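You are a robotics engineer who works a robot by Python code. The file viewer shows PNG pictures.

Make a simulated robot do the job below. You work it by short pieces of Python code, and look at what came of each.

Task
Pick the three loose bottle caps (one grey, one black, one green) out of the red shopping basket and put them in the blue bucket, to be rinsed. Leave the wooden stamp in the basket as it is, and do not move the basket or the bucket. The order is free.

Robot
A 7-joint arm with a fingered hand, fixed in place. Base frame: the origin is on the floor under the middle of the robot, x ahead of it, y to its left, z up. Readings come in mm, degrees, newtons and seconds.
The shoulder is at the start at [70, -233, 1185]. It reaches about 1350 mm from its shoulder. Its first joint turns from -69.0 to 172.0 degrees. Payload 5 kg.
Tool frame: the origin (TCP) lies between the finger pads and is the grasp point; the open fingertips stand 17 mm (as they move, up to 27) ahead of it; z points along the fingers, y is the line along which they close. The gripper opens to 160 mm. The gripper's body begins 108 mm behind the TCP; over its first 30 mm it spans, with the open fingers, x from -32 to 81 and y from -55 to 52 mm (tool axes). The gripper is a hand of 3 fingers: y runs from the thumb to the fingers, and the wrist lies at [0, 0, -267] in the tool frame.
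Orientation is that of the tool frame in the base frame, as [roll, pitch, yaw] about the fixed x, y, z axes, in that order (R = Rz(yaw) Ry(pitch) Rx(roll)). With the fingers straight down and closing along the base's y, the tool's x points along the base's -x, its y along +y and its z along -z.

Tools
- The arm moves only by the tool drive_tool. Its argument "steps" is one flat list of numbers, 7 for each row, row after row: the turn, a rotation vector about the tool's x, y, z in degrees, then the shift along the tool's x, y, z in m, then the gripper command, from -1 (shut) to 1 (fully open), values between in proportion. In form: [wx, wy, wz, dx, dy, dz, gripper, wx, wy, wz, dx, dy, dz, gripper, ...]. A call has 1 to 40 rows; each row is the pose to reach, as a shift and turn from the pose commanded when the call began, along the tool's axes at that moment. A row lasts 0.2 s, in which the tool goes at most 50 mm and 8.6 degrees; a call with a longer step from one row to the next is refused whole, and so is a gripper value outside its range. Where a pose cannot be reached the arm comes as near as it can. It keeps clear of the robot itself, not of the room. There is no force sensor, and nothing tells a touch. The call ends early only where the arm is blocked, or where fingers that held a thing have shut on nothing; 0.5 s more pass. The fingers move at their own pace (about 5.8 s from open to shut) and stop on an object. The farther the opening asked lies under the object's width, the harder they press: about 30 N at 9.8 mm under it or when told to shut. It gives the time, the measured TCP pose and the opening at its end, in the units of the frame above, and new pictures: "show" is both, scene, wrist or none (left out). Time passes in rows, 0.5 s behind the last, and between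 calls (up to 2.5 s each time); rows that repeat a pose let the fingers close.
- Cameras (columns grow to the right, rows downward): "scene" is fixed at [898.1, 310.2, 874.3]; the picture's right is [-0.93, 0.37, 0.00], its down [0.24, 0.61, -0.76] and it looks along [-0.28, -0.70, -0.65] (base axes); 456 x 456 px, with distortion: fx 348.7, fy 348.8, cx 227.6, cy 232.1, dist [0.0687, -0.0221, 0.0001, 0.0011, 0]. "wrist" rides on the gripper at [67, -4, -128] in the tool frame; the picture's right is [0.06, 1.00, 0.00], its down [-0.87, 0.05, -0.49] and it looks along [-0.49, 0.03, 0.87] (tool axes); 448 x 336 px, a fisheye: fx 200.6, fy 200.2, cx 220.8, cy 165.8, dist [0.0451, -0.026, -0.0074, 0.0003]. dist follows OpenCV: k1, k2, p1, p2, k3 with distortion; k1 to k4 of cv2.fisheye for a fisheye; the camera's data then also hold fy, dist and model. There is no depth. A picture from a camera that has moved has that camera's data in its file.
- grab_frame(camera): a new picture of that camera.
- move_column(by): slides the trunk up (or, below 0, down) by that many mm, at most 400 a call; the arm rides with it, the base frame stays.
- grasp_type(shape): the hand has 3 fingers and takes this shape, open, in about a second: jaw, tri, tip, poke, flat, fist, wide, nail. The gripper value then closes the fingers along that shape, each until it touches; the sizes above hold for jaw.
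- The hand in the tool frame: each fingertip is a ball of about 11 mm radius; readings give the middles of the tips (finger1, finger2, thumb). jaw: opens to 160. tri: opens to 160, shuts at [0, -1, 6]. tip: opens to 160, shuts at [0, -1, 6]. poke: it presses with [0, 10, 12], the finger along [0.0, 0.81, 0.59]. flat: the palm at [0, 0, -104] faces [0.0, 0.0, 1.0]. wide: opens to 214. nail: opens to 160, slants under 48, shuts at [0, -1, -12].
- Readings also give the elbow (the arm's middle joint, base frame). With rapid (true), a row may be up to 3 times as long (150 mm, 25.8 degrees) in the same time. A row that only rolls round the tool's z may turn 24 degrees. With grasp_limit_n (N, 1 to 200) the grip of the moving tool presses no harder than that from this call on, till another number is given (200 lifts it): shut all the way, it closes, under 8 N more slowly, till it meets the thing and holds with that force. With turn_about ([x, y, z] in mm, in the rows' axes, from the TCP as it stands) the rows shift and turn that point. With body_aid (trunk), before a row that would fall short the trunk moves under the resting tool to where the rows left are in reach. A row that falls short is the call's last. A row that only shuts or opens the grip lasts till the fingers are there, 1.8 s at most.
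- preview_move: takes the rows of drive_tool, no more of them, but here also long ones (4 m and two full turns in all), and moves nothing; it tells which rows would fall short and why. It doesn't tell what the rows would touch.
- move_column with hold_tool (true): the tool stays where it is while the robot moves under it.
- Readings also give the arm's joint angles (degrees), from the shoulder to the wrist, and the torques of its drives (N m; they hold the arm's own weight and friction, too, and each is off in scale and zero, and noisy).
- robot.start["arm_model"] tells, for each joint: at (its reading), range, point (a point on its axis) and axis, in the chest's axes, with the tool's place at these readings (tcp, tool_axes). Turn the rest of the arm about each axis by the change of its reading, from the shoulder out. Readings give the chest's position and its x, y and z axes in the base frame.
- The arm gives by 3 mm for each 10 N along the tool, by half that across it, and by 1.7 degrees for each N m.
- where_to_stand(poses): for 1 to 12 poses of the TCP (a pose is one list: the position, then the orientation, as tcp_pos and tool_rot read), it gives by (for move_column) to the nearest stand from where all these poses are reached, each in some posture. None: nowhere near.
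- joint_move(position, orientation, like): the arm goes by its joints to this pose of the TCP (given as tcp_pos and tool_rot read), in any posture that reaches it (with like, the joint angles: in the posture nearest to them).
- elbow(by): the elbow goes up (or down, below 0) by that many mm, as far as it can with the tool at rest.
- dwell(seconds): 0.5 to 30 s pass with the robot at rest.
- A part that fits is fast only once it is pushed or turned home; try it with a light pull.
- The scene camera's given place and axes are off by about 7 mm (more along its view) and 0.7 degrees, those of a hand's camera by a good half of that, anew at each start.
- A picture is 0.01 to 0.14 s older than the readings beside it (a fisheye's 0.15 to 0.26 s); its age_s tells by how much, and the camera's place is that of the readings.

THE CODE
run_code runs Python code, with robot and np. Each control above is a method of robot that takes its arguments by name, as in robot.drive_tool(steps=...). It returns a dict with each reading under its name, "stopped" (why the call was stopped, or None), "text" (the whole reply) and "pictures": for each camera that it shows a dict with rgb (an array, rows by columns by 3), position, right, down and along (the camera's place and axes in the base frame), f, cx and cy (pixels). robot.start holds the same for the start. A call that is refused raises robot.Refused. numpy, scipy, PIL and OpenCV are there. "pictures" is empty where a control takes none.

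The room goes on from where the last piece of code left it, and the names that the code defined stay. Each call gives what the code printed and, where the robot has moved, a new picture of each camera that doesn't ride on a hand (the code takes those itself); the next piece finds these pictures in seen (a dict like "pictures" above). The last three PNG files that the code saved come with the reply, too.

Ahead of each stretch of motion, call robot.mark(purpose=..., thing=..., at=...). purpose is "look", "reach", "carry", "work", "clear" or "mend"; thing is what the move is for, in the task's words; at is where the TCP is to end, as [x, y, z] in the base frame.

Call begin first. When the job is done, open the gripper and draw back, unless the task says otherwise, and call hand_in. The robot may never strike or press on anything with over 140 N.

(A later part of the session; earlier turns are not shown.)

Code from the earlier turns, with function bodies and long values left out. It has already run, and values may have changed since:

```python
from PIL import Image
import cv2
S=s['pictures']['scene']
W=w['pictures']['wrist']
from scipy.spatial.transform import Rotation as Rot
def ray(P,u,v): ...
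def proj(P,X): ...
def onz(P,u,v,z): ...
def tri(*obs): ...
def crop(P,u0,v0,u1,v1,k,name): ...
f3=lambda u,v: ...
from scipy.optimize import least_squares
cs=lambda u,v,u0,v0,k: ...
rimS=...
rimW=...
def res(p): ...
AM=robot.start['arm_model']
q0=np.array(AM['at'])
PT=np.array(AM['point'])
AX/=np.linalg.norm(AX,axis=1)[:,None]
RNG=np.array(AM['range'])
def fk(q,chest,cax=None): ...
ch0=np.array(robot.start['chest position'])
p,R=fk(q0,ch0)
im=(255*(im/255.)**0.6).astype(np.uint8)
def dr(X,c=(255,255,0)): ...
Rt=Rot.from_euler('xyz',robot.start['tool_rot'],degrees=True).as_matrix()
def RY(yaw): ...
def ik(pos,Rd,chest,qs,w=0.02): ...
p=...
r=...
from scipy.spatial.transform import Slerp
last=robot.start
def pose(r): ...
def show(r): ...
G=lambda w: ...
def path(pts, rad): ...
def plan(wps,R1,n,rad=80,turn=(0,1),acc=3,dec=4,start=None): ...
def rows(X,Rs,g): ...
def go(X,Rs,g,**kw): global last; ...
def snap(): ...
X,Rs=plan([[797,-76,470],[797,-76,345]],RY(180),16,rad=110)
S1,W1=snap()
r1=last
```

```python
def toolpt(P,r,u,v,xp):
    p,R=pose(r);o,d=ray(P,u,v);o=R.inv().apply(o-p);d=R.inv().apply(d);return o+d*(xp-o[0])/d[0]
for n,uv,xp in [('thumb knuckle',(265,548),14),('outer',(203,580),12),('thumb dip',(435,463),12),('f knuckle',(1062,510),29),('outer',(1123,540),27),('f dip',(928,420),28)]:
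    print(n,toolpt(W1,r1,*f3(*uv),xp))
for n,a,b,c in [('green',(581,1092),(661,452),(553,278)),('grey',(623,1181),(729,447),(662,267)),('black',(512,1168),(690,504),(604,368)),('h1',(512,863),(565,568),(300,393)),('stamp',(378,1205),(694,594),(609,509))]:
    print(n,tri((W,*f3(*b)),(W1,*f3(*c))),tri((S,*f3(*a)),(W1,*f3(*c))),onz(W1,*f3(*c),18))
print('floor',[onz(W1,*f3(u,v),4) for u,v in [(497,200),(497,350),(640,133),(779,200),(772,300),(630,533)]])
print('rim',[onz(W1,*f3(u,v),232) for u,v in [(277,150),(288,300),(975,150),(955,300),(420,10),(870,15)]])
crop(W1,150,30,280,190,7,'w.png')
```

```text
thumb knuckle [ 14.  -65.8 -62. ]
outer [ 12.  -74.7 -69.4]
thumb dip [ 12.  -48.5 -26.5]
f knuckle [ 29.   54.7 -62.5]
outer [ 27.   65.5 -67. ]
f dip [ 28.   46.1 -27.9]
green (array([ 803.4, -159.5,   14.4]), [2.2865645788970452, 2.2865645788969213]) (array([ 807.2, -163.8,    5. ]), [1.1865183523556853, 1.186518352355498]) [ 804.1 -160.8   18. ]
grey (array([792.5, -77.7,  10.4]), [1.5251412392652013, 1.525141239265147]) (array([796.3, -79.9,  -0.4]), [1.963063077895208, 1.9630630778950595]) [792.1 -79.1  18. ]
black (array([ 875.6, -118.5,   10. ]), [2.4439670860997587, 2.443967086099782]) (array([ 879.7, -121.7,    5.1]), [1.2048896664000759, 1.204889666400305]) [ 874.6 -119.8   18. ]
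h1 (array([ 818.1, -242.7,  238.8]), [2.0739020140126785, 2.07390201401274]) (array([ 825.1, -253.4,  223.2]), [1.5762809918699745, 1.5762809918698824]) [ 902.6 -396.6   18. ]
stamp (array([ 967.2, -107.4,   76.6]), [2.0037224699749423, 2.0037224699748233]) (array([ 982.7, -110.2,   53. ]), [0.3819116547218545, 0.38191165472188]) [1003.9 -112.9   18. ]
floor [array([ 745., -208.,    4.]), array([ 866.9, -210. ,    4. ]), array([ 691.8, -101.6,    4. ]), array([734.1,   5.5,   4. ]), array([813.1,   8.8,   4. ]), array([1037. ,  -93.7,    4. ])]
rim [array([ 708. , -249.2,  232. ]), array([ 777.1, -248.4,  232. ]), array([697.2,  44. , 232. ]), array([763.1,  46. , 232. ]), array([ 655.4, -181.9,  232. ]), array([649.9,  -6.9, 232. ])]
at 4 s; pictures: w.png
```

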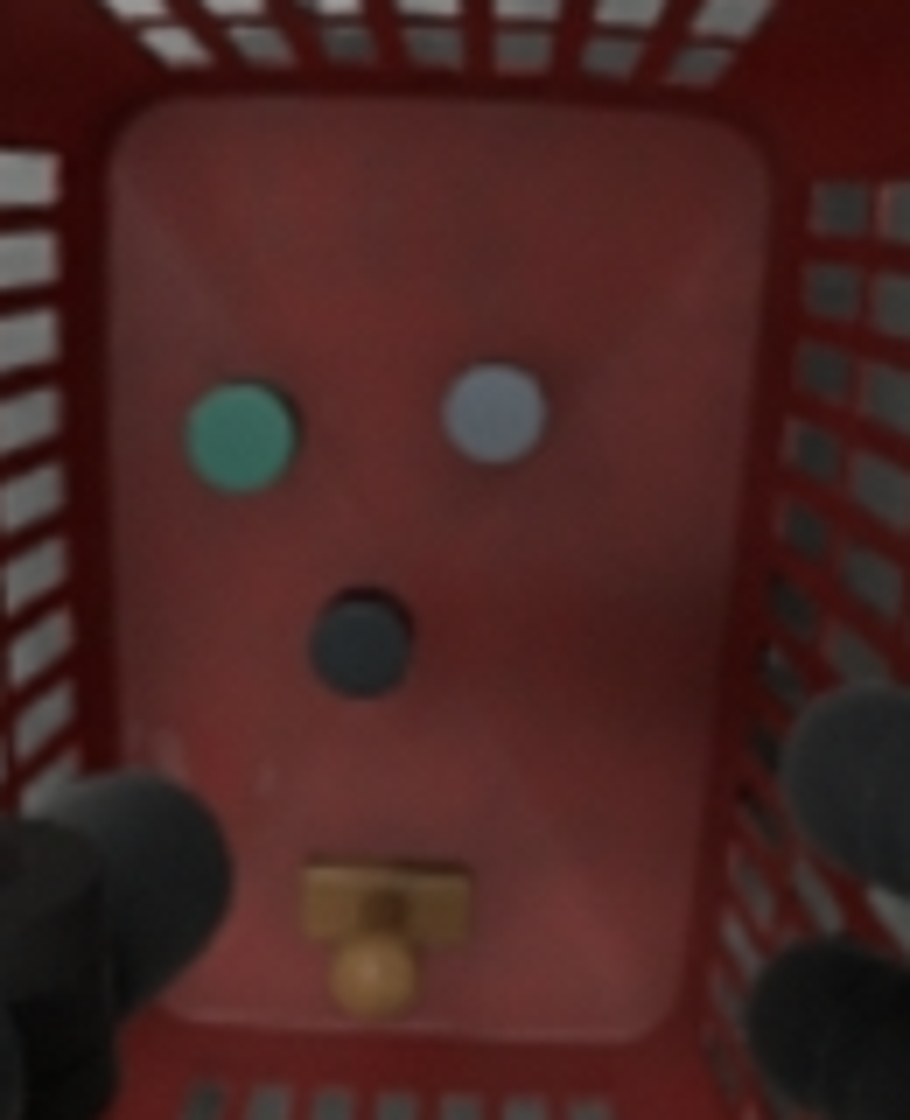

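```python
robot.mark(purpose='reach',thing='grey bottle cap',at=[796,-75,142])
last=robot.move_column(by=-205);show(last)
S2,W2=snap();r2=last
crop(W2,0,0,448,336,3,'w.png');crop(S2,0,0,456,456,3,'s.png')
```

```text
stopped None
time 7.3
tcp_pos [797.1, -75.0, 140.9]
tool_rot [180.0, 0.0, -180.0]
gripper_width 57.3
fingertips [[14.3, 39.3, 5.7], [-15.4, 39.3, 6.0], [-0.2, -40.3, 5.0]]
joint angles [19.3, -4.2, -12.1, 68.8, 3.0, -88.3, -80.2]
joint torques [46.89, -7.15, 0.68, 20.25, 0.06, 0.22, 0.07]
elbow [288.8, -184.7, 466.7]
chest position [3.6, -1.5, 979.2]
at 7 s; pictures: scene, w.png, s.png
```

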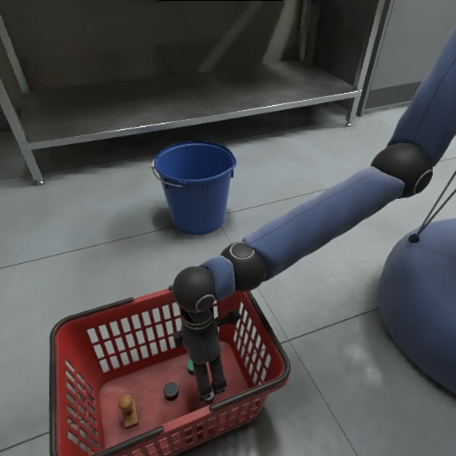

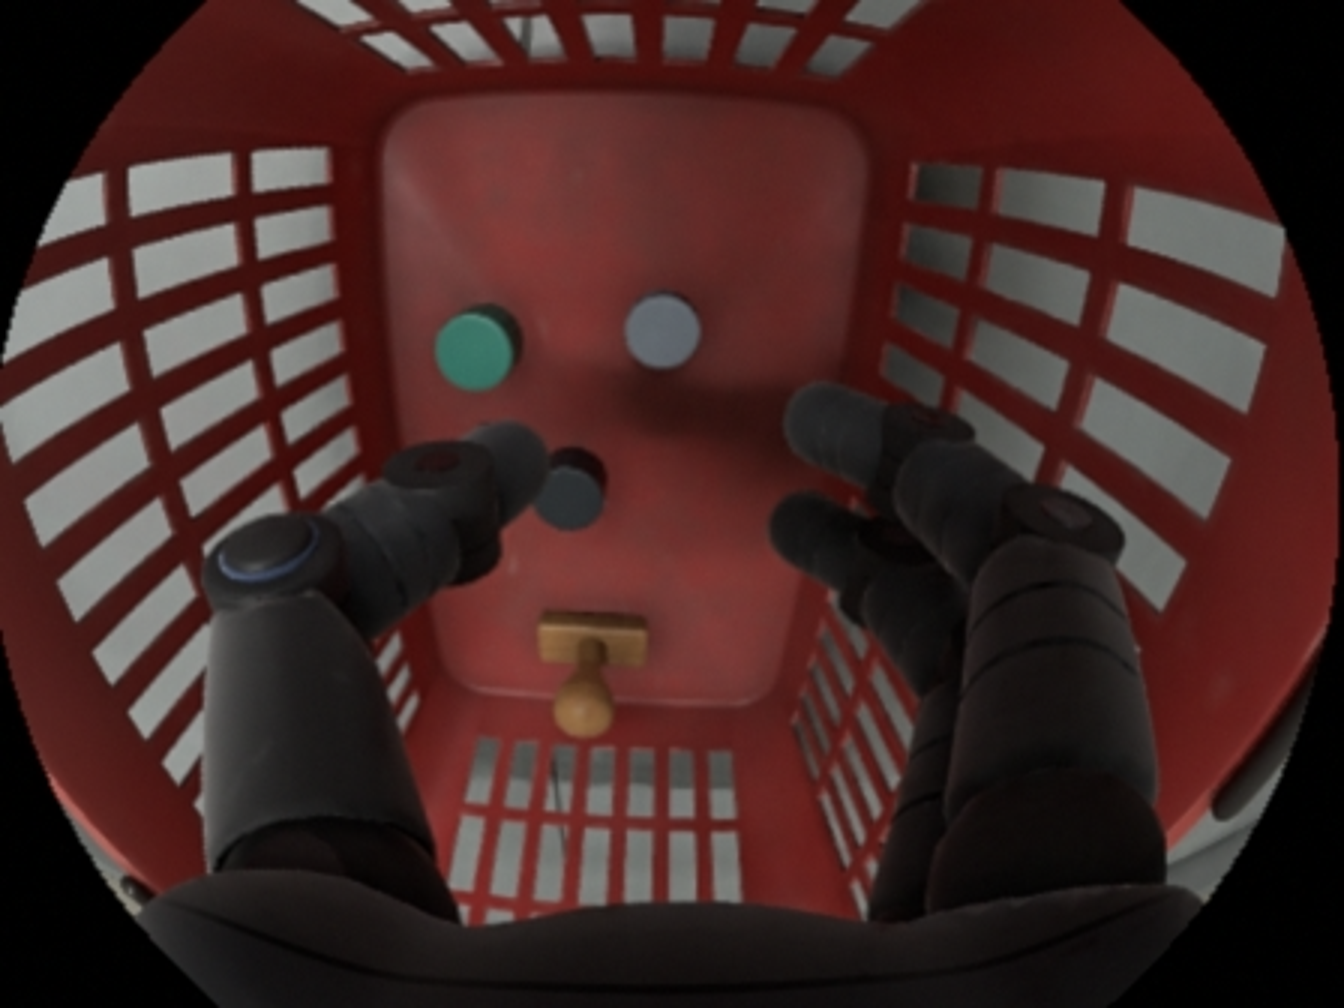

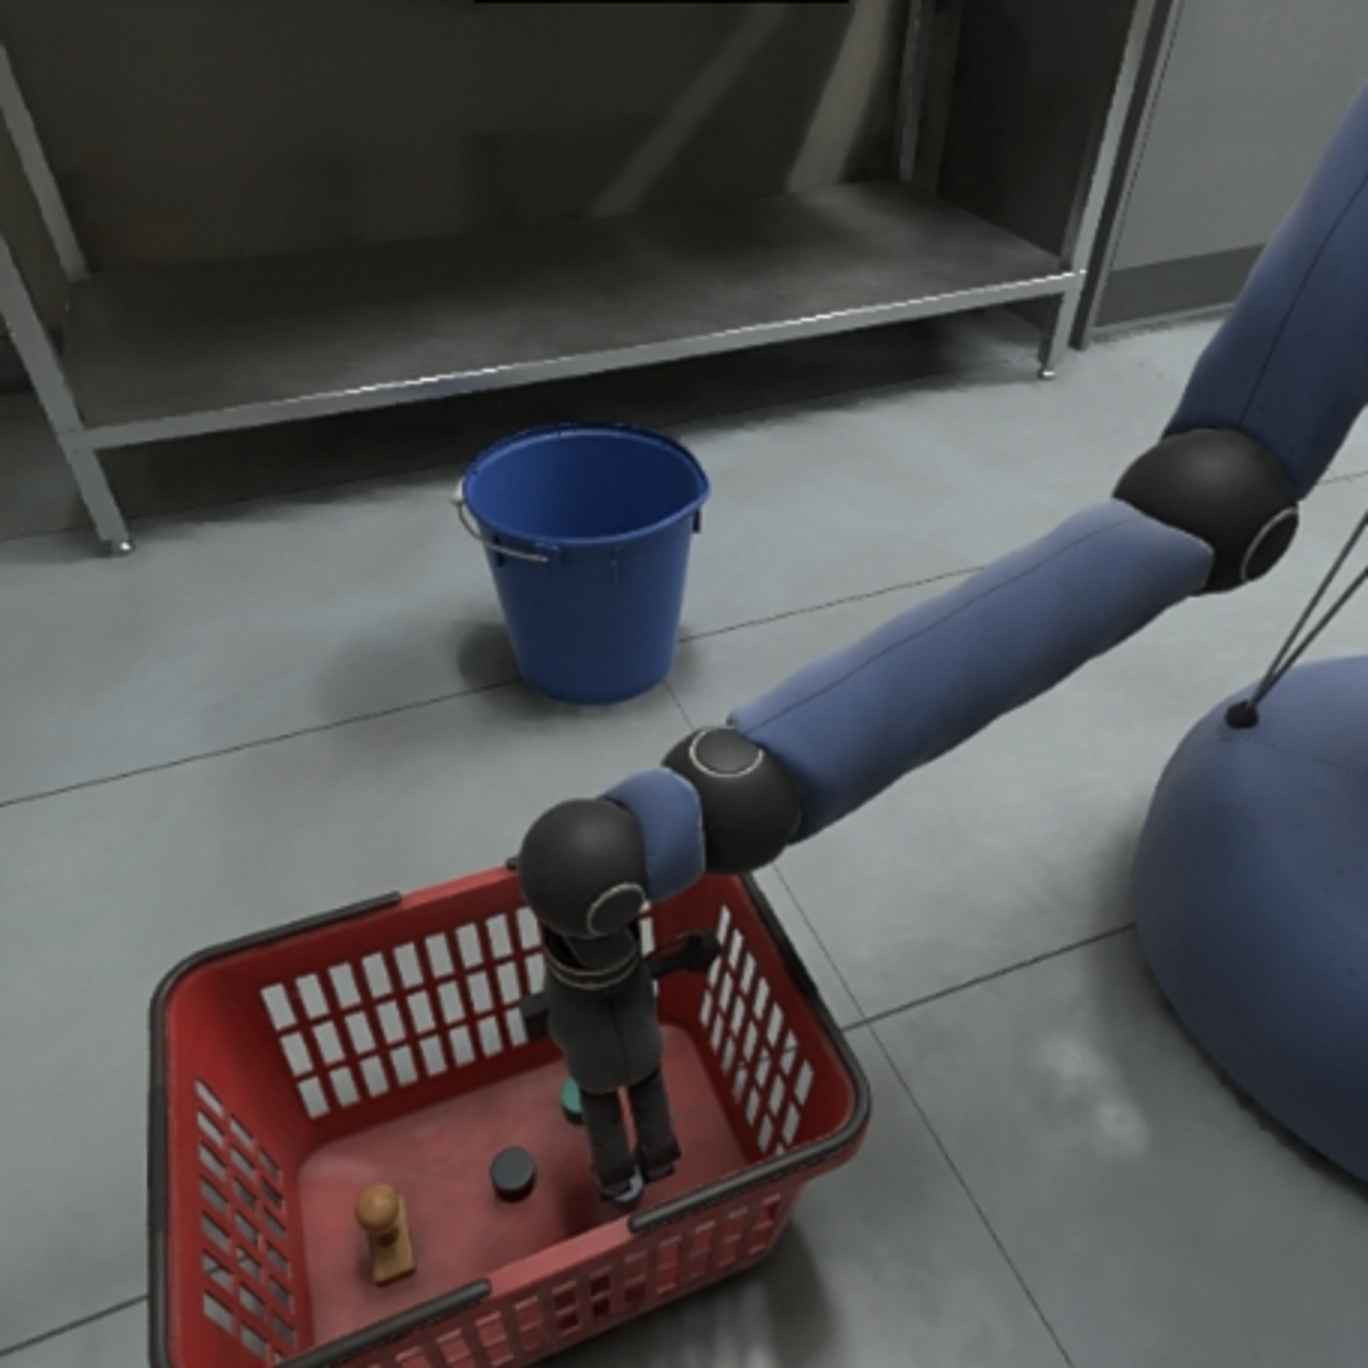

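```python
p,R=pose(r2)
print(proj(W2,[p+R.apply(f) for f in r2['fingertips']])*3+1)
views={'S':(S,None),'W':(W,robot.start),'W1':(W1,r1),'W2':(W2,r2)}
feat={'green':{'S':cs(832,275,90,330,8),'W':cs(284,290,180,110,7),'W1':cs(240,438,150,30,7),'W2':f3(475,351)},
'grey':{'S':cs(942,510,90,330,8),'W':cs(441,277,180,110,7),'W1':cs(494,414,150,30,7),'W2':f3(662.5,332)},
'black':{'S':cs(647,476,90,330,8),'W':cs(352,409,180,110,7),'W1':cs(360,649,150,30,7),'W2':f3(567.5,497)},
'stamp':{'S':cs(286,577,90,330,8),'W':cs(358,617,180,110,7),'W1':cs(374,977,150,30,7),'W2':f3(583,710)},
'h1':{'S':f3(512,863),'W':f3(565,566),'W1':f3(300,391)},
'h2':{'S':f3(394,900),'W':f3(568,636)},
'h3':{'S':f3(638,1223),'W':f3(877,577),'W2':f3(1228,800)},
'h4':{'S':f3(483,1288),'W':f3(853,648)},
'tile':{'S':f3(867,1021),'W':f3(692,218)},
'wA':{'S':f3(659,996),'W1':f3(474,155),'W2':f3(330,148)},
'wB':{'S':f3(646,870),'W1':f3(345,153)},
'wC':{'W1':f3(711,563),'W2':f3(732,752),'W':cs(495,677,180,110,7)},
'wD':{'W1':f3(533,555),'W2':f3(478,739),'W':cs(225,669,180,110,7)},
'wE':{'W1':f3(722,712),'W':cs(523,898,180,110,7)},
'wF':{'W1':f3(497,699),'W':cs(213,893,180,110,7),'S':f3(196,1078)},
}
def adj(P,c):
    B=np.stack([P['right'],P['down'],P['along']],1);Q=dict(P);Q['position']=P['position']+B@c[:3]
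    B=B@Rot.from_rotvec(np.radians(c[3:6])).as_matrix();Q['right'],Q['down'],Q['along']=B.T;return Q
tips=[(827,425),(808,530),(507,464)]
def ba():
    names=list(feat);X0=np.array([tri(*[(views[v][0],*uv) for v,uv in feat[n].items()])[0] for n in names])
    def f(x):
        cS,cW=x[:6],x[6:12];X=x[12:].reshape(-1,3);r=list(cS/[5,5,8,.5,.5,.5])+list(cW/[2.5,2.5,4,.3,.3,.3])
        V={k:adj(P,cS if k=='S' else cW) for k,(P,_) in views.items()}
        for n,Xn in zip(names,X):
            for v,uv in feat[n].items(): r+=list((proj(V[v],Xn)[0]-uv)/(0.3 if n in('green','grey','black') else .6))
            if n=='tile': r.append(Xn[2]/.5)
        p,R=pose(r2)
        for ft,uv in zip(r2['fingertips'],tips): r+=list((proj(V['W2'],p+R.apply(ft))[0]-f3(*uv))/1.5)
        return r
    o=least_squares(f,np.r_[np.zeros(12),X0.ravel()],loss='soft_l1');cov=np.linalg.inv(o.jac.T@o.jac);sd=np.sqrt(np.diag(cov))
    print(np.round(o.x[:12],2).tolist(),o.cost,len(o.fun),o.fun[-6:])
    for n,x,s_ in zip(names,o.x[12:].reshape(-1,3),sd[12:].reshape(-1,3)): print(n,x,s_)
    return o.x[:6],o.x[6:12],dict(zip(names,o.x[12:].reshape(-1,3)))
cS,cW,PX=ba()
crop(W2,130,85,300,200,8,'w.png')
```

```text
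[[827.7 422.5]
 [806.9 523.4]
 [507.2 457.5]]
[-1.81, -4.94, 4.58, -0.18, 0.81, 0.45, -0.25, -1.62, 0.38, -0.06, 0.07, 1.21] 13.90350023675322 107 [-0.  -0.1 -0.  -0.9 -0.2  0.5]
green [ 799.9 -156.    21.3] [1.4 1.1 2.7]
grey [791.3 -75.1  15.8] [1.3 0.9 2.6]
black [ 871.4 -116.9   20.4] [1.6 0.9 2.6]
stamp [ 973.5 -108.2   64. ] [2.1 1.2 2.7]
h1 [ 815.4 -244.1  234.1] [1.7 2.  3.3]
h2 [ 906.8 -247.1  227.6] [2.5 2.9 4.1]
h3 [818.9  46.8 235.1] [1.6 1.6 1.9]
h4 [910.5  44.8 232.2] [1.9 1.7 3.3]
tile [ 528.7 -134.3   -0. ] [2.1 2.1 0.5]
wA [ 707.4 -211.3   34.1] [1.5 3.2 5.8]
wB [ 707.6 -233.1  187.7] [1.9 4.7 7.8]
wC [1041.   -20.2   39.1] [4.9 1.6 4.7]
wD [1039.4 -180.1   38.5] [4.5 1.8 4.3]
wE [1061.4  -21.9  193.6] [28.8  5.8 24.4]
wF [1062.  -182.1  188.9] [2.8 2.  3.3]
at 7 s; pictures: w.png
```

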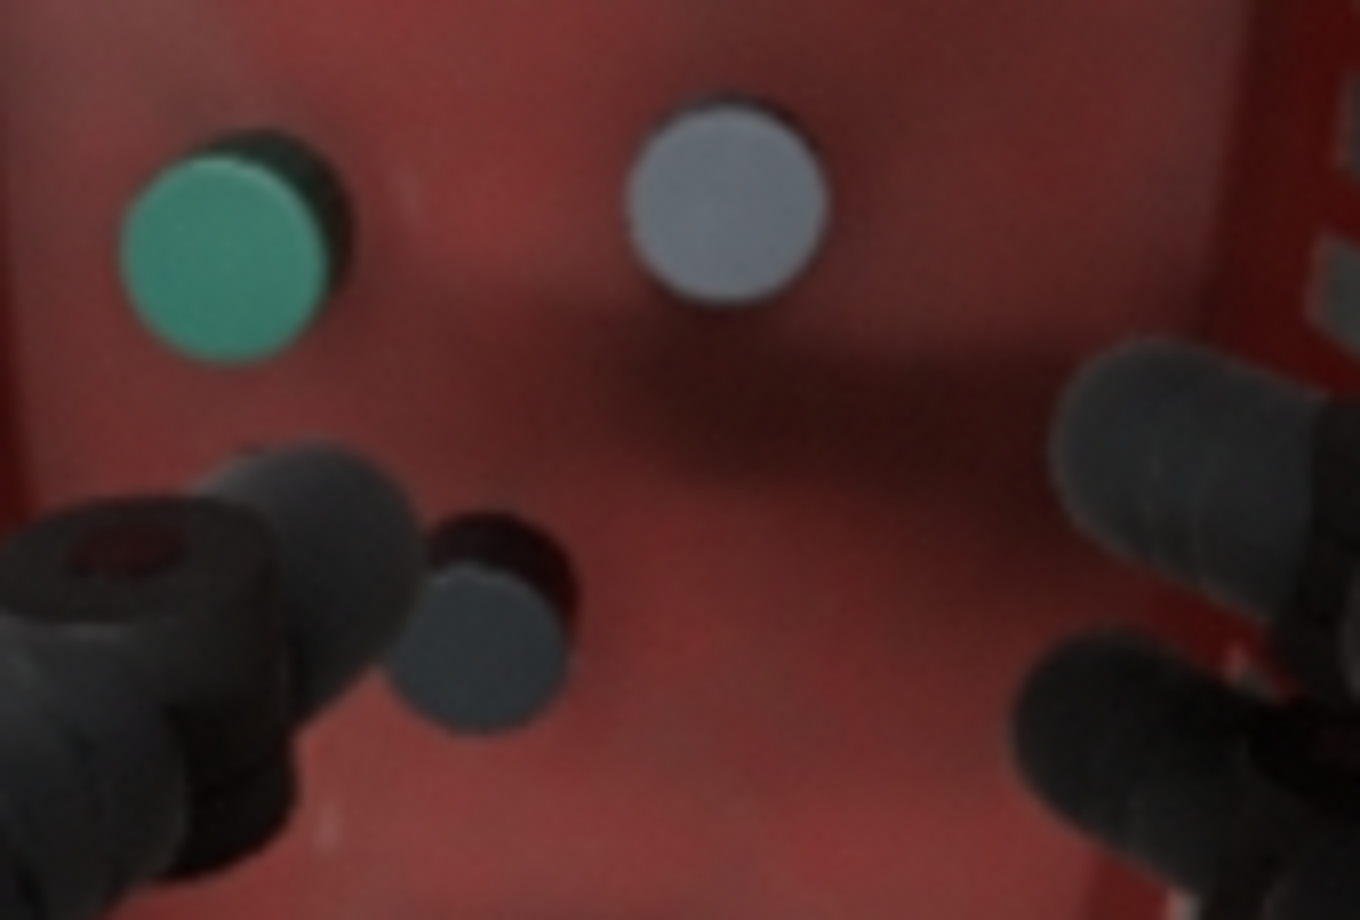

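```python
A2=adj(W2,cW)
for n,pts in [('green',[(120,260),(329,260),(222,155),(226,365)]),('grey',[(626,205),(829,205),(727,103),(727,306)]),('black',[(385,648),(568,648),(470,563),(480,735)])]:
    q=[onz(A2,*cs(u,v,130,85,8),PX[n][2]) for u,v in pts];print(n,np.mean(q,0),np.linalg.norm(q[0]-q[1]),np.linalg.norm(q[2]-q[3]))
for n,uv in [('green',(325,160)),('black',(520,516))]:
    print(n,[(z,round(np.linalg.norm((onz(A2,*cs(*uv,130,85,8),z)-PX[n])[:2]),1)) for z in (0,2,4,6,8)])
X,Rs=plan([[791,-76.8,80],[791,-76.8,21.5]],RY(180),8,rad=40,acc=2,dec=5)
pv=robot.preview_move(steps=rows(X,Rs,G(56)))['text'];print(pv)
if pv.startswith('every'):
    robot.mark(purpose='reach',thing='grey bottle cap',at=[791,-76.8,21.5])
    go(X,Rs,G(56))
    S3,W3=snap();r3=last
    crop(W3,0,0,448,336,3,'w.png');crop(S3,30,220,350,456,4,'s.png')
```

```text
green [ 800.3 -156.6   21.3] 35.79920071804143 35.88297306858365
grey [790.9 -74.9  15.8] 32.58721019044238 33.83666096525943
black [ 872.1 -116.5   20.4] 33.29043218761379 35.62715764888266
green [(0, np.float64(16.9)), (2, np.float64(17.5)), (4, np.float64(18.2)), (6, np.float64(18.8)), (8, np.float64(19.5))]
black [(0, np.float64(17.8)), (2, np.float64(18.7)), (4, np.float64(19.7)), (6, np.float64(20.6)), (8, np.float64(21.6))]
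every row is in reach
fingertips at the last pose, as now bent (base frame): [[776.0, -39.0, 16.0], [806.0, -39.0, 16.0], [791.0, -118.0, 17.0]]
stopped None
time 9.2
tcp_pos [790.1, -76.2, 23.3]
tool_rot [180.0, 0.0, -180.0]
gripper_width 57.3
fingertips [[14.9, 38.0, 5.8], [-14.6, 38.2, 6.0], [-0.2, -40.3, 5.0]]
joint angles [22.1, -4.8, -11.3, 51.0, 1.1, -73.4, -78.8]
joint torques [47.59, -7.2, 0.77, 18.78, -0.08, 0.2, 0.0]
elbow [313.6, -178.0, 477.0]
chest position [3.8, -1.5, 979.2]
at 9 s; pictures: scene, w.png, s.png
```

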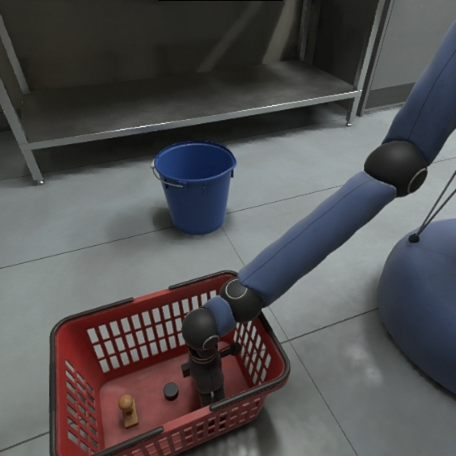

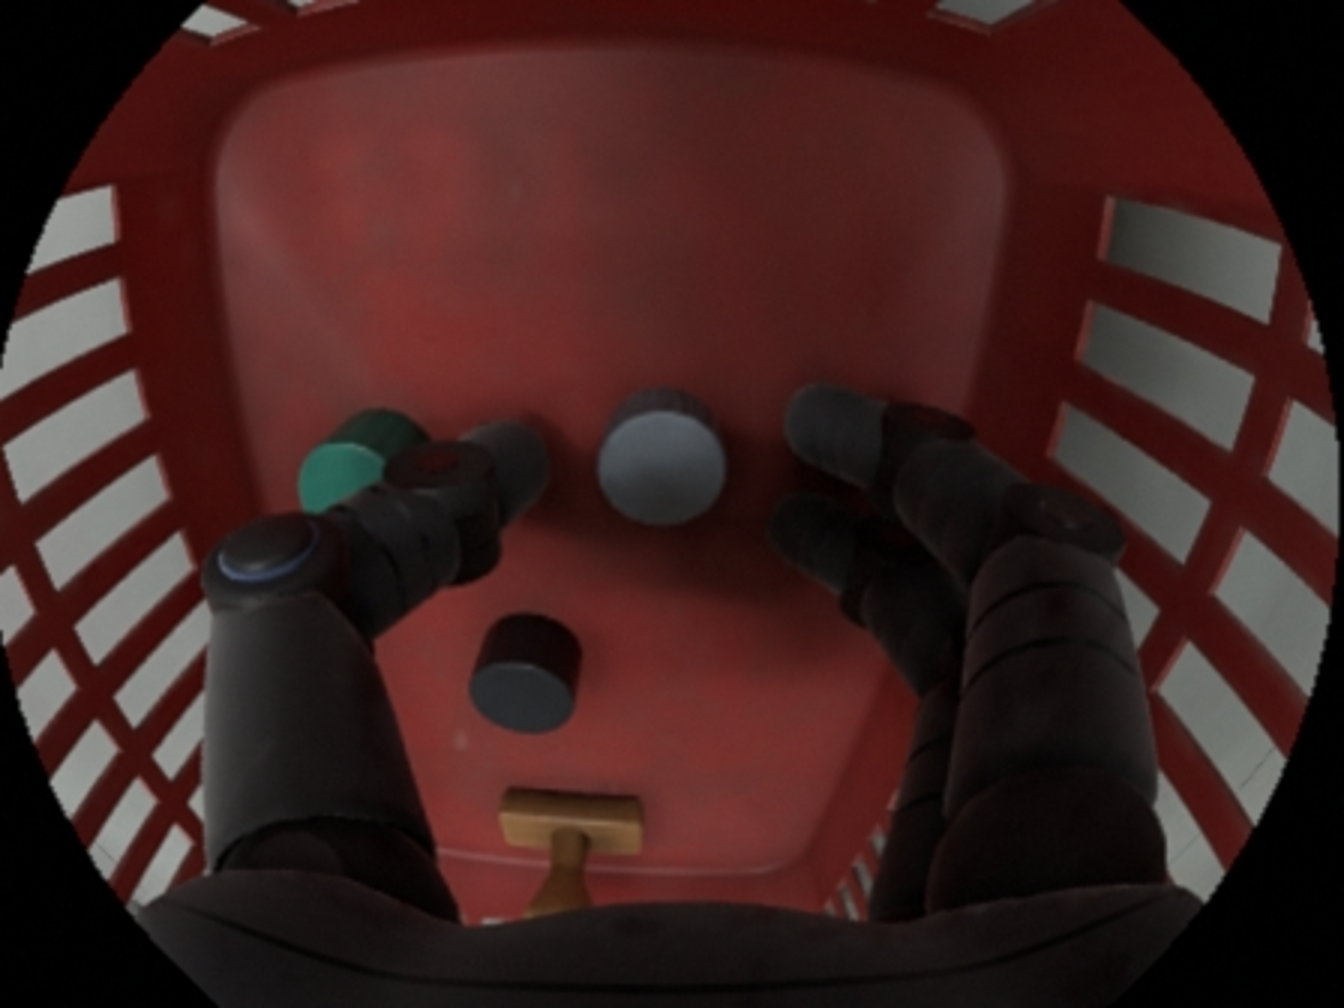

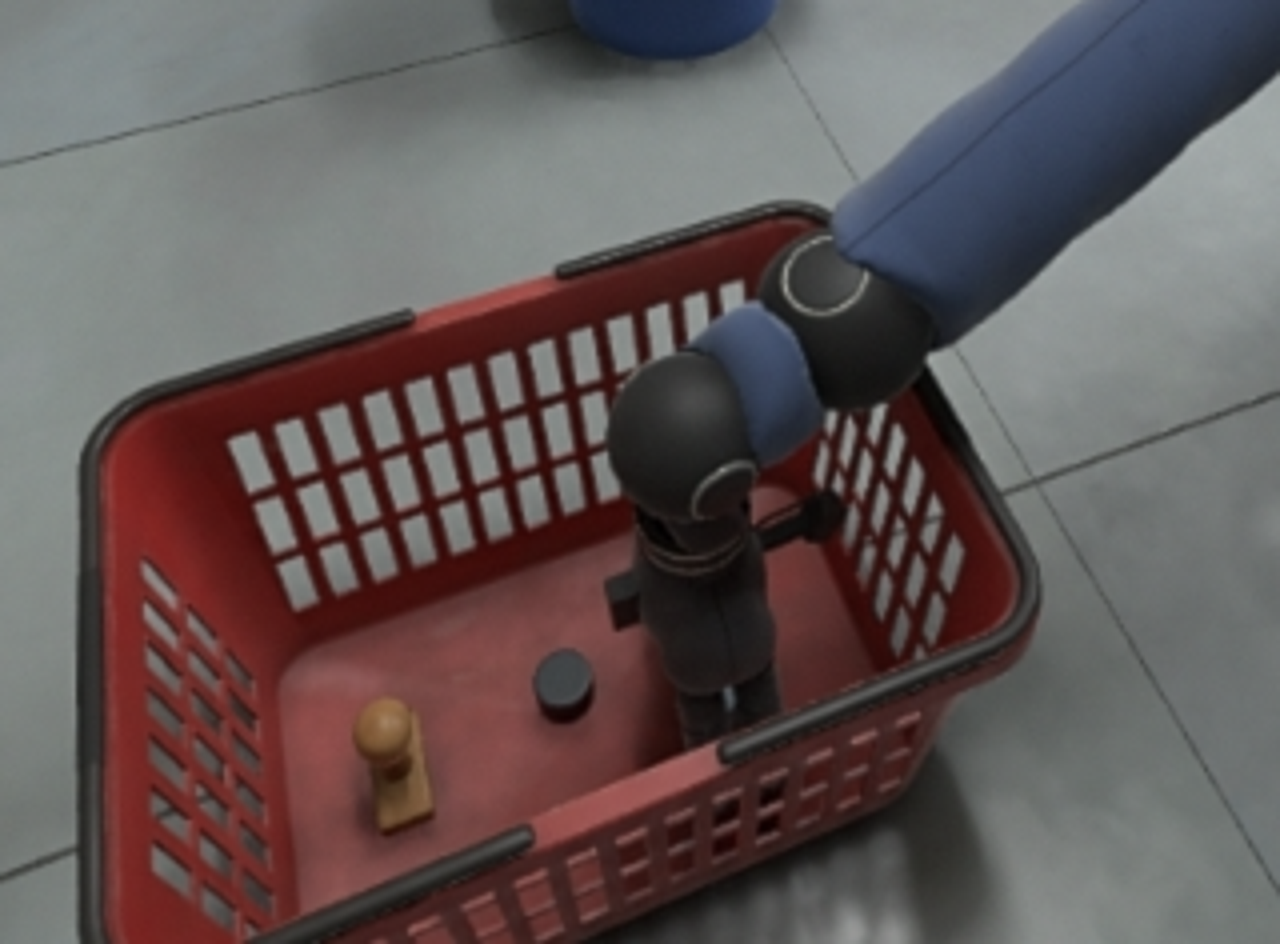

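```python
print(W3['position'],W2['position'],W1['position'])
print(robot.grab_frame(camera='wrist')['text'])
views['W3']=(W3,r3)
feat['grey']['W3']=f3(662,467.5);feat['black']['W3']=f3(521.5,697);feat['wA']['W3']=f3(113,186)
feat['wG']={'W1':f3(799,169),'W2':f3(915,163),'W3':f3(1112,197)}
feat['st1']={'W1':cs(468,940,150,30,7),'W2':f3(646,666),'W3':f3(640,852)}
cS,cW,PX=ba()
A3=adj(W3,cW)
for n,a,b in [('grey',(662,410),(662,388)),('black',(525,661),(532,613)),('green',(337,442),(378,408))]:
    t=onz(A3,*f3(*a),PX[n][2]);o,d=ray(A3,*f3(*b));s_=np.linalg.norm((t-o)[:2])/np.linalg.norm(d[:2]);print(n,t,o+s_*d)
```

```text
[723.9 -82.6 150.5] [730.4 -79.8 271. ] [731.3 -81.1 475.9]
taken
[3.0, -4.11, 2.92, -0.0, 0.37, 0.36, 0.45, -1.31, -0.0, -0.02, -0.19, 0.62] 36.88871794596456 125 [ 0.1  0.1 -0.1 -0.8  0.   0. ]
green [ 801.  -158.5   19.8] [1.3 1.2 2.7]
grey [791.9 -78.6  11.5] [1.3 0.8 2.3]
black [ 872.4 -119.5   19.8] [1.4 1.  2. ]
stamp [ 974.4 -108.7   64. ] [1.9 1.3 2.6]
h1 [ 816.6 -245.4  235.3] [1.7 2.2 3.4]
h2 [ 908.2 -248.1  228.3] [2.5 3.4 4.6]
h3 [817.4  46.5 234.7] [1.5 1.7 1.9]
h4 [910.   44.2 230.2] [1.9 1.7 3.1]
tile [ 528.8 -138.7   -0. ] [2.  2.1 0.5]
wA [ 708.2 -212.9   37. ] [1.3 2.2 2.8]
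wB [ 708.4 -236.4  187.1] [1.8 4.8 7.9]
wC [1040.   -20.4   39.4] [5.1 1.9 4.9]
wD [1041.6 -180.6   38.4] [4.4 1.8 4.4]
wE [1063.8  -21.   190.9] [29.   5.9 24.8]
wF [1063.7 -182.2  189. ] [2.6 1.9 3.2]
wG [707.7  18.2  30.1] [1.3 2.9 3.9]
st1 [987.2 -78.4  14.5] [3.9 1.3 3. ]
grey [775.9 -79.6  11.5] [775.9 -79.6  -5.1]
black [ 855.5 -117.6   19.8] [ 855.  -119.2   -2.5]
green [ 783.6 -163.1   19.8] [ 784.3 -162.6   -5.8]
at 9 s; pictures: none, as the robot has not moved
```

```python
eps=np.array([0.1,0.1,1.8])
for k,c in [('W',(564.5,-169.2,538.9)),('W1',(797,-76,345)),('W2',(797,-76,140)),('W3',(790.9,-77.8,20.6))]:
    P=dict(views[k][0]);P['position']=np.array(c)+eps+[-67,-4,128];views[k]=(P,views[k][1]);print(P['along'].tolist(),P['right'].tolist())
r2=dict(r2);r2['tcp_pos']=np.array((797,-76,140))+eps;r2['fingertips']=[[14.7,38.8,5.8],[-15,38.8,6],[-.2,-40.3,5]]
cS,cW,PX=ba()
A3=adj(views['W3'][0],cW)
for n,a,b in [('grey',(662,410),(662,388)),('black',(525,661),(532,613)),('green',(337,442),(378,408))]:
    t=onz(A3,*f3(*a),PX[n][2]);o,d=ray(A3,*f3(*b));s_=np.linalg.norm((t-o)[:2])/np.linalg.norm(d[:2]);print(n,t,o+s_*d)
im=W3['rgb'][115:215,140:310];im=(255*np.clip(im/160.,0,1)**0.7).astype(np.uint8);Image.fromarray(im).resize((1360,800),Image.BICUBIC).save('w.png')
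```

```text
[0.4889, 0.0315, -0.8718] [-0.0627, 0.998, 0.0008]
[0.4917, 0.0297, -0.8703] [-0.0634, 0.998, -0.0017]
[0.4913, 0.031, -0.8705] [-0.064, 0.9979, -0.0007]
[0.4908, 0.0303, -0.8708] [-0.0623, 0.9981, -0.0004]
[3.19, -2.57, 4.74, 0.11, 0.35, 0.37, -0.36, -0.67, -0.47, -0.12, -0.23, 0.48] 21.062236229670518 125 [ 0.1  0.  -0.1 -0.7 -0.2  0.2]
green [ 800.9 -158.6   22.2] [1.3 1.1 2.6]
grey [791.7 -78.7  14. ] [1.2 0.7 2.2]
black [ 871.8 -119.4   22. ] [1.4 0.9 2. ]
stamp [ 973.6 -109.    65.2] [1.9 1.2 2.6]
h1 [ 816.4 -244.9  236.1] [1.6 2.  3.2]
h2 [ 907.8 -247.2  230. ] [2.3 2.9 4. ]
h3 [817.3  45.7 234.2] [1.4 1.5 1.9]
h4 [909.3  44.2 232. ] [1.8 1.6 3. ]
tile [ 529.1 -139.6   -0. ] [2.  2.  0.5]
wA [ 708.9 -213.6   37.4] [1.2 1.9 2.6]
wB [ 708.5 -235.9  188.4] [1.8 4.7 7.7]
wC [1039.8  -20.8   39.9] [4.9 1.6 4.7]
wD [1040.8 -180.6   39.9] [4.3 1.8 4.2]
wE [1059.4  -21.3  194.7] [28.6  5.8 24.3]
wF [1062.4 -181.4  191. ] [2.5 1.8 3.1]
wG [708.6  15.1  34. ] [1.2 2.4 3.4]
st1 [985.9 -78.2  16.6] [3.6 1.2 2.9]
grey [775.9 -79.6  14. ] [775.9 -79.7  -2.3]
black [ 855.  -117.1   22. ] [ 854.6 -118.8   -0.1]
green [ 783.8 -162.1   22.2] [ 784.4 -161.7   -3. ]
at 9 s; pictures: w.png
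```

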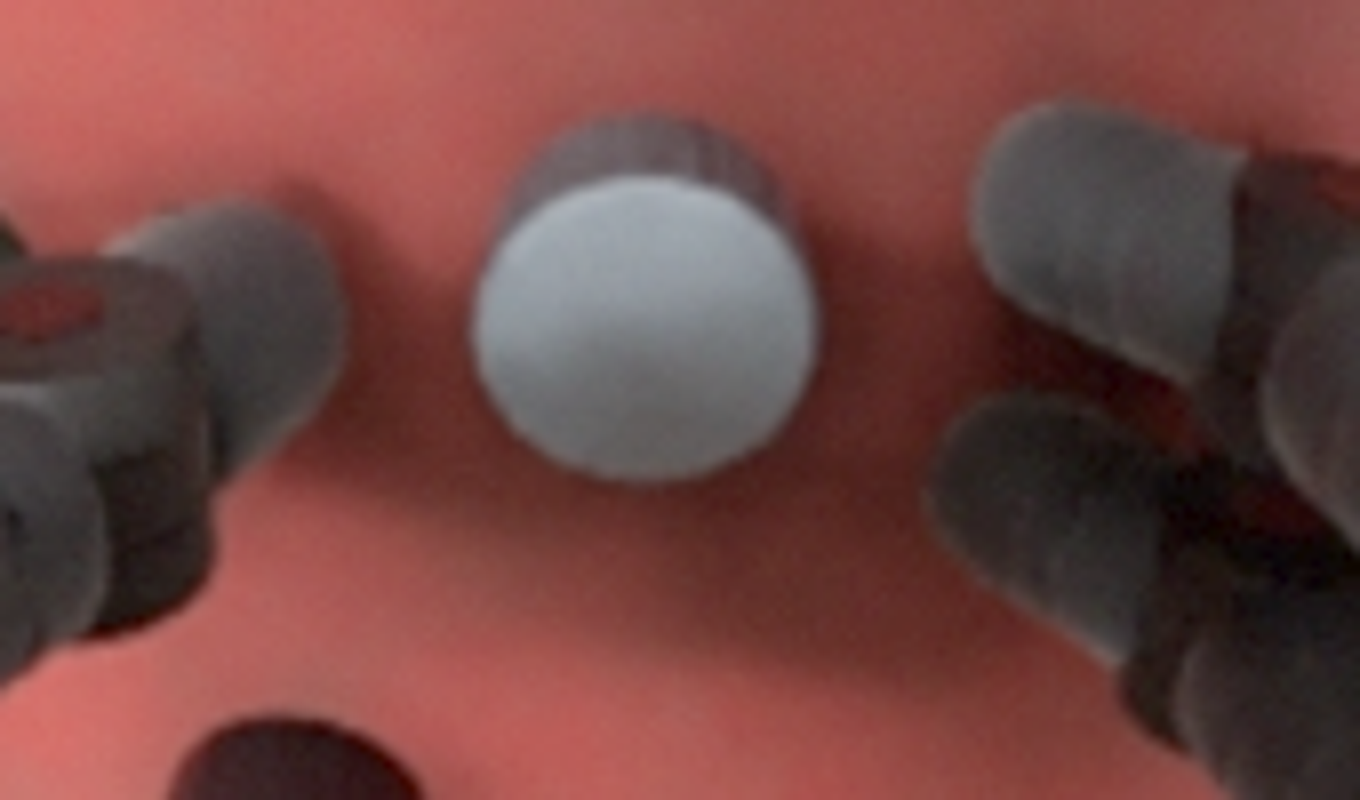

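```python
cmd=[np.array([791,-77.7,22.4]),Rot.from_matrix(RY(180))]
_plan=plan
def plan(wps,R1,n,**k):
    k.setdefault('start',tuple(cmd)); return _plan(wps,R1,n,**k)
def rows(X,Rs,g):
    p0,R0=cmd; g=np.broadcast_to(g,len(X)); o=[]
    for k in range(len(X)): o+=list(np.degrees((R0.inv()*Rs[k]).as_rotvec()))+list(R0.inv().apply(X[k]-p0)/1000)+[g[k]]
    return [float(x) for x in o]
def go(X,Rs,g,**kw):
    global last
    last=robot.drive_tool(steps=rows(X,Rs,g),**kw); show(last)
    if last['stopped'] is None and np.linalg.norm(X[-1]-last['tcp_pos'])<6: cmd[:]=[X[-1].copy(),Rs[len(X)-1]]
    else: cmd[:]=pose(last); print('SHORT',last['text'])
    print('cmd',cmd[0]); return last
robot.mark(purpose='reach',thing='grey bottle cap',at=[791.3,-79.5,19.6])
X,Rs=plan([[791.3,-79.5,19.6]],RY(180),1)
X=np.repeat(X,3,0);Rs=Rot.concatenate([Rs[0]]*3)
go(X,Rs,-1,grasp_limit_n=10)
S4,W4=snap();crop(W4,100,80,350,240,5,'w.png')
```

```text
stopped None
time 10.2
tcp_pos [792.4, -78.7, 22.8]
tool_rot [-179.8, 0.1, 180.0]
gripper_width 38.6
fingertips [[15.2, 30.5, 6.3], [-15.3, 29.1, 6.2], [0.4, -31.3, 4.9]]
joint angles [22.2, -4.7, -11.3, 50.8, 1.1, -73.3, -78.8]
joint torques [43.66, -6.42, 0.7, 15.99, -0.08, 0.17, 0.07]
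elbow [313.6, -179.0, 474.5]
chest position [3.4, -1.4, 979.2]
cmd [791.3 -79.5  19.6]
at 10 s; pictures: scene, w.png
```

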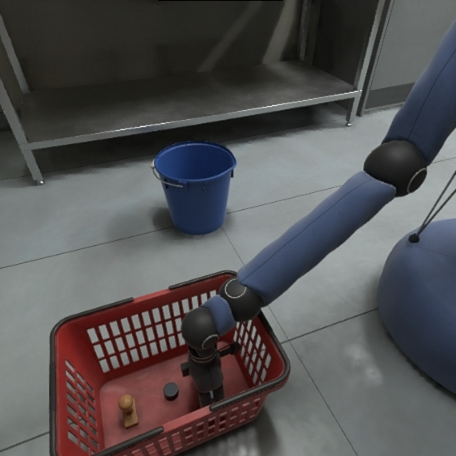

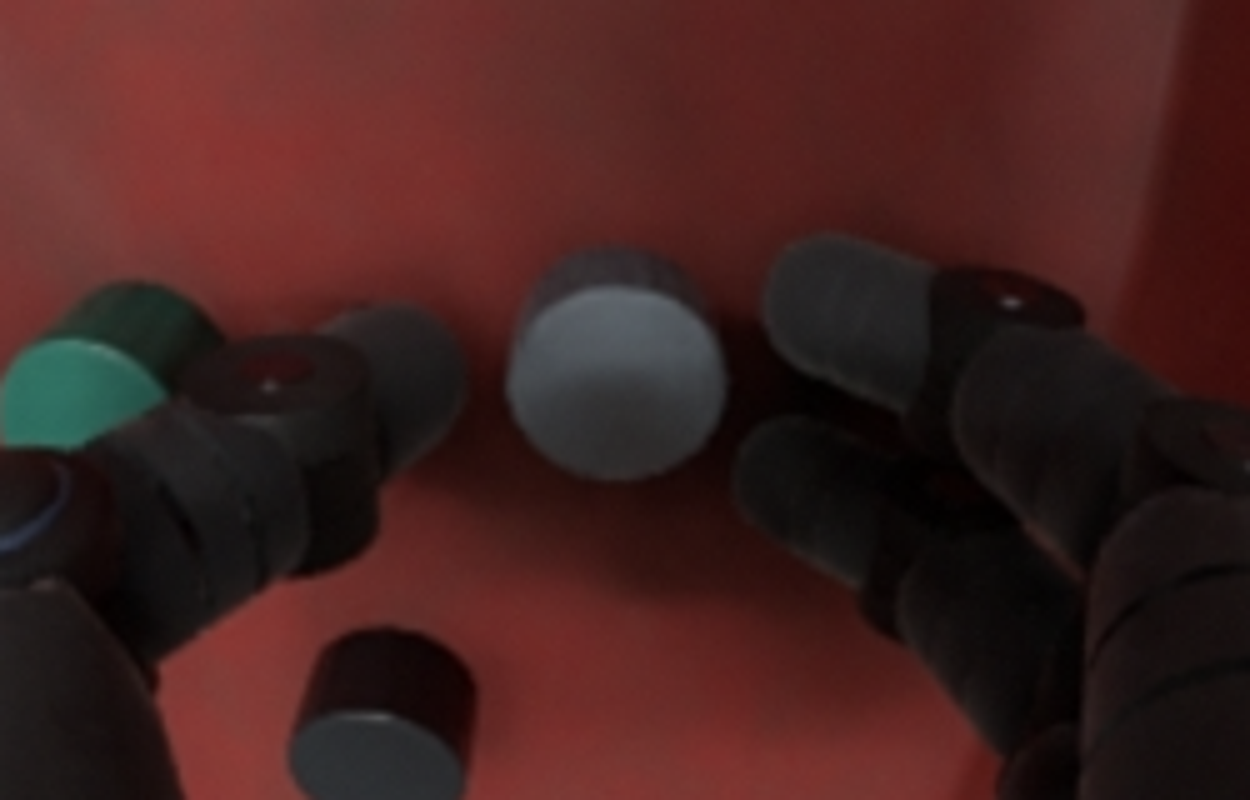

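```python
robot.mark(purpose='reach',thing='grey bottle cap',at=[791.3,-79.5,21.6])
X,Rs=plan([[791.3,-79.5,21.6]],RY(180),1)
X=np.repeat(X,2,0);Rs=Rot.concatenate([Rs[0]]*2)
go(X,Rs,-1)
S4,W4=snap();crop(W4,100,80,350,240,5,'w.png')
AS=adj(S,cS);AW=adj(views['W'][0],cW)
def res(p):
    r=[]
    for P,L in((AS,rimS[:6]+rimS[8:]),(AW,rimW[2:7]+rimW[10:])):
        for u,v in L:
            x=onz(P,u,v,p[2]); r.append(np.hypot(x[0]-p[0],x[1]-p[1])-p[3])
    return r
o=least_squares(res,[600,-700,250,130]);print(o.x,np.array(o.fun))
B=np.array([onz(AS,*cs(u,v,140,130,8),2) for u,v in [(330,815),(460,838),(600,810),(665,755)]]+[onz(AW,*f3(u,v),2) for u,v in [(235,220),(262,250),(272,295),(260,340)]])
o=least_squares(lambda p:np.hypot(B[:,0]-p[0],B[:,1]-p[1])-p[2],[600,-750,100]);print(o.x,o.fun)
```

```text
stopped None
time 11.1
tcp_pos [792.9, -77.7, 23.1]
tool_rot [-179.7, 0.1, 180.0]
gripper_width 22.2
fingertips [[15.5, 24.3, 6.4], [-15.4, 20.3, 5.7], [-0.7, -24.6, 4.7]]
joint angles [22.1, -4.7, -11.5, 51.1, 1.1, -73.4, -78.7]
joint torques [46.46, -6.48, 1.52, 17.63, -0.04, 0.05, -0.01]
elbow [315.4, -181.7, 475.6]
chest position [3.6, -1.5, 979.2]
cmd [791.3 -79.5  21.6]
[ 594.3 -738.   274.1  134.1] [  2.3   3.1   3.3   0.1  -1.7  -3.    1.7   2.9   6.    1.1  -2.3   7.
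  -0.   -0.5   0.2  -9.  -12.    0.6]
[ 591.1 -755.8  103.3] [ 0.6 -2.9  1.4  2.2 -2.2 -0.3  0.5  0.7]
at 11 s; pictures: scene, w.png
```

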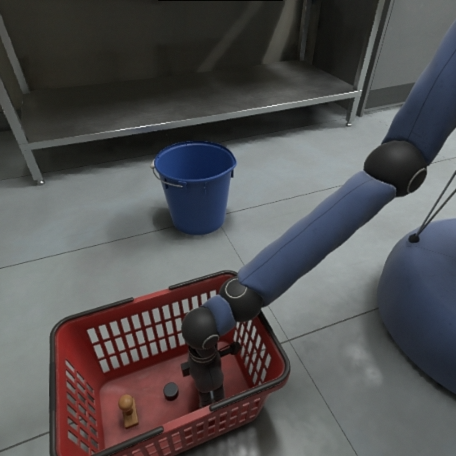

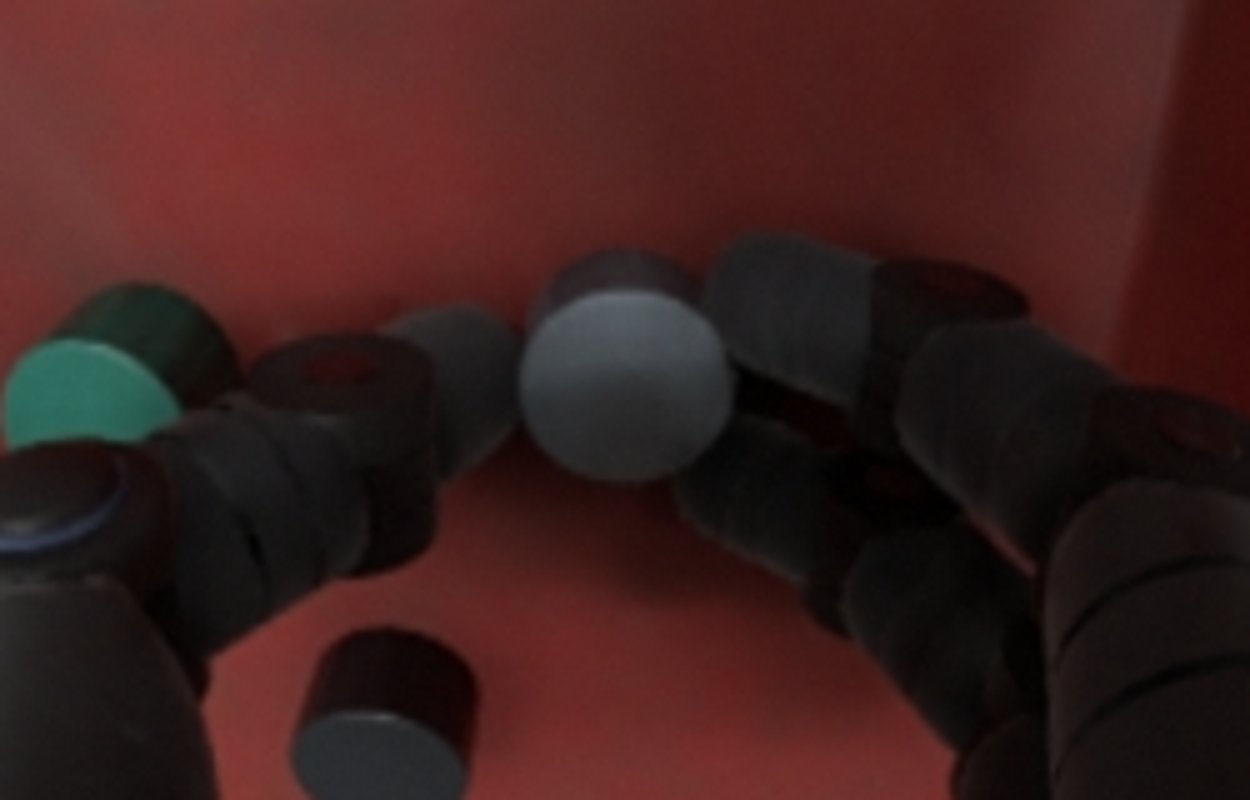

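```python
X,Rs=plan([[791,-82,350],[596,-748,345]],RY(135),28,rad=110,turn=(0.25,1),acc=5,dec=4)
pv=robot.preview_move(steps=rows(X,Rs,-1))['text'];print(pv)
if pv.startswith('every'):
    robot.mark(purpose='carry',thing='grey bottle cap',at=[596,-748,345])
    go(X,Rs,-1)
    S5,W5=snap();r5=last
    crop(W5,0,0,448,336,3,'w.png');crop(S5,0,0,456,456,3,'s.png')
```

```text
every row is in reach
fingertips at the last pose, as now bent (base frame): [[602.0, -720.0, 339.0], [620.0, -744.0, 339.0], [579.0, -765.0, 340.0]]
stopped None
time 17.1
tcp_pos [595.9, -747.7, 345.3]
tool_rot [180.0, 0.1, 135.0]
gripper_width 20.6
fingertips [[14.9, 21.8, 5.7], [-15.4, 20.3, 5.7], [0.2, -22.0, 5.0]]
joint angles [13.8, 15.8, 39.1, 90.1, 9.1, -110.5, -95.1]
joint torques [34.08, 27.06, 2.14, 20.16, 0.04, 0.25, 0.05]
elbow [226.3, -406.4, 467.2]
chest position [3.1, -5.4, 979.9]
cmd [ 596. -748.  345.]
at 17 s; pictures: scene, w.png, s.png
```

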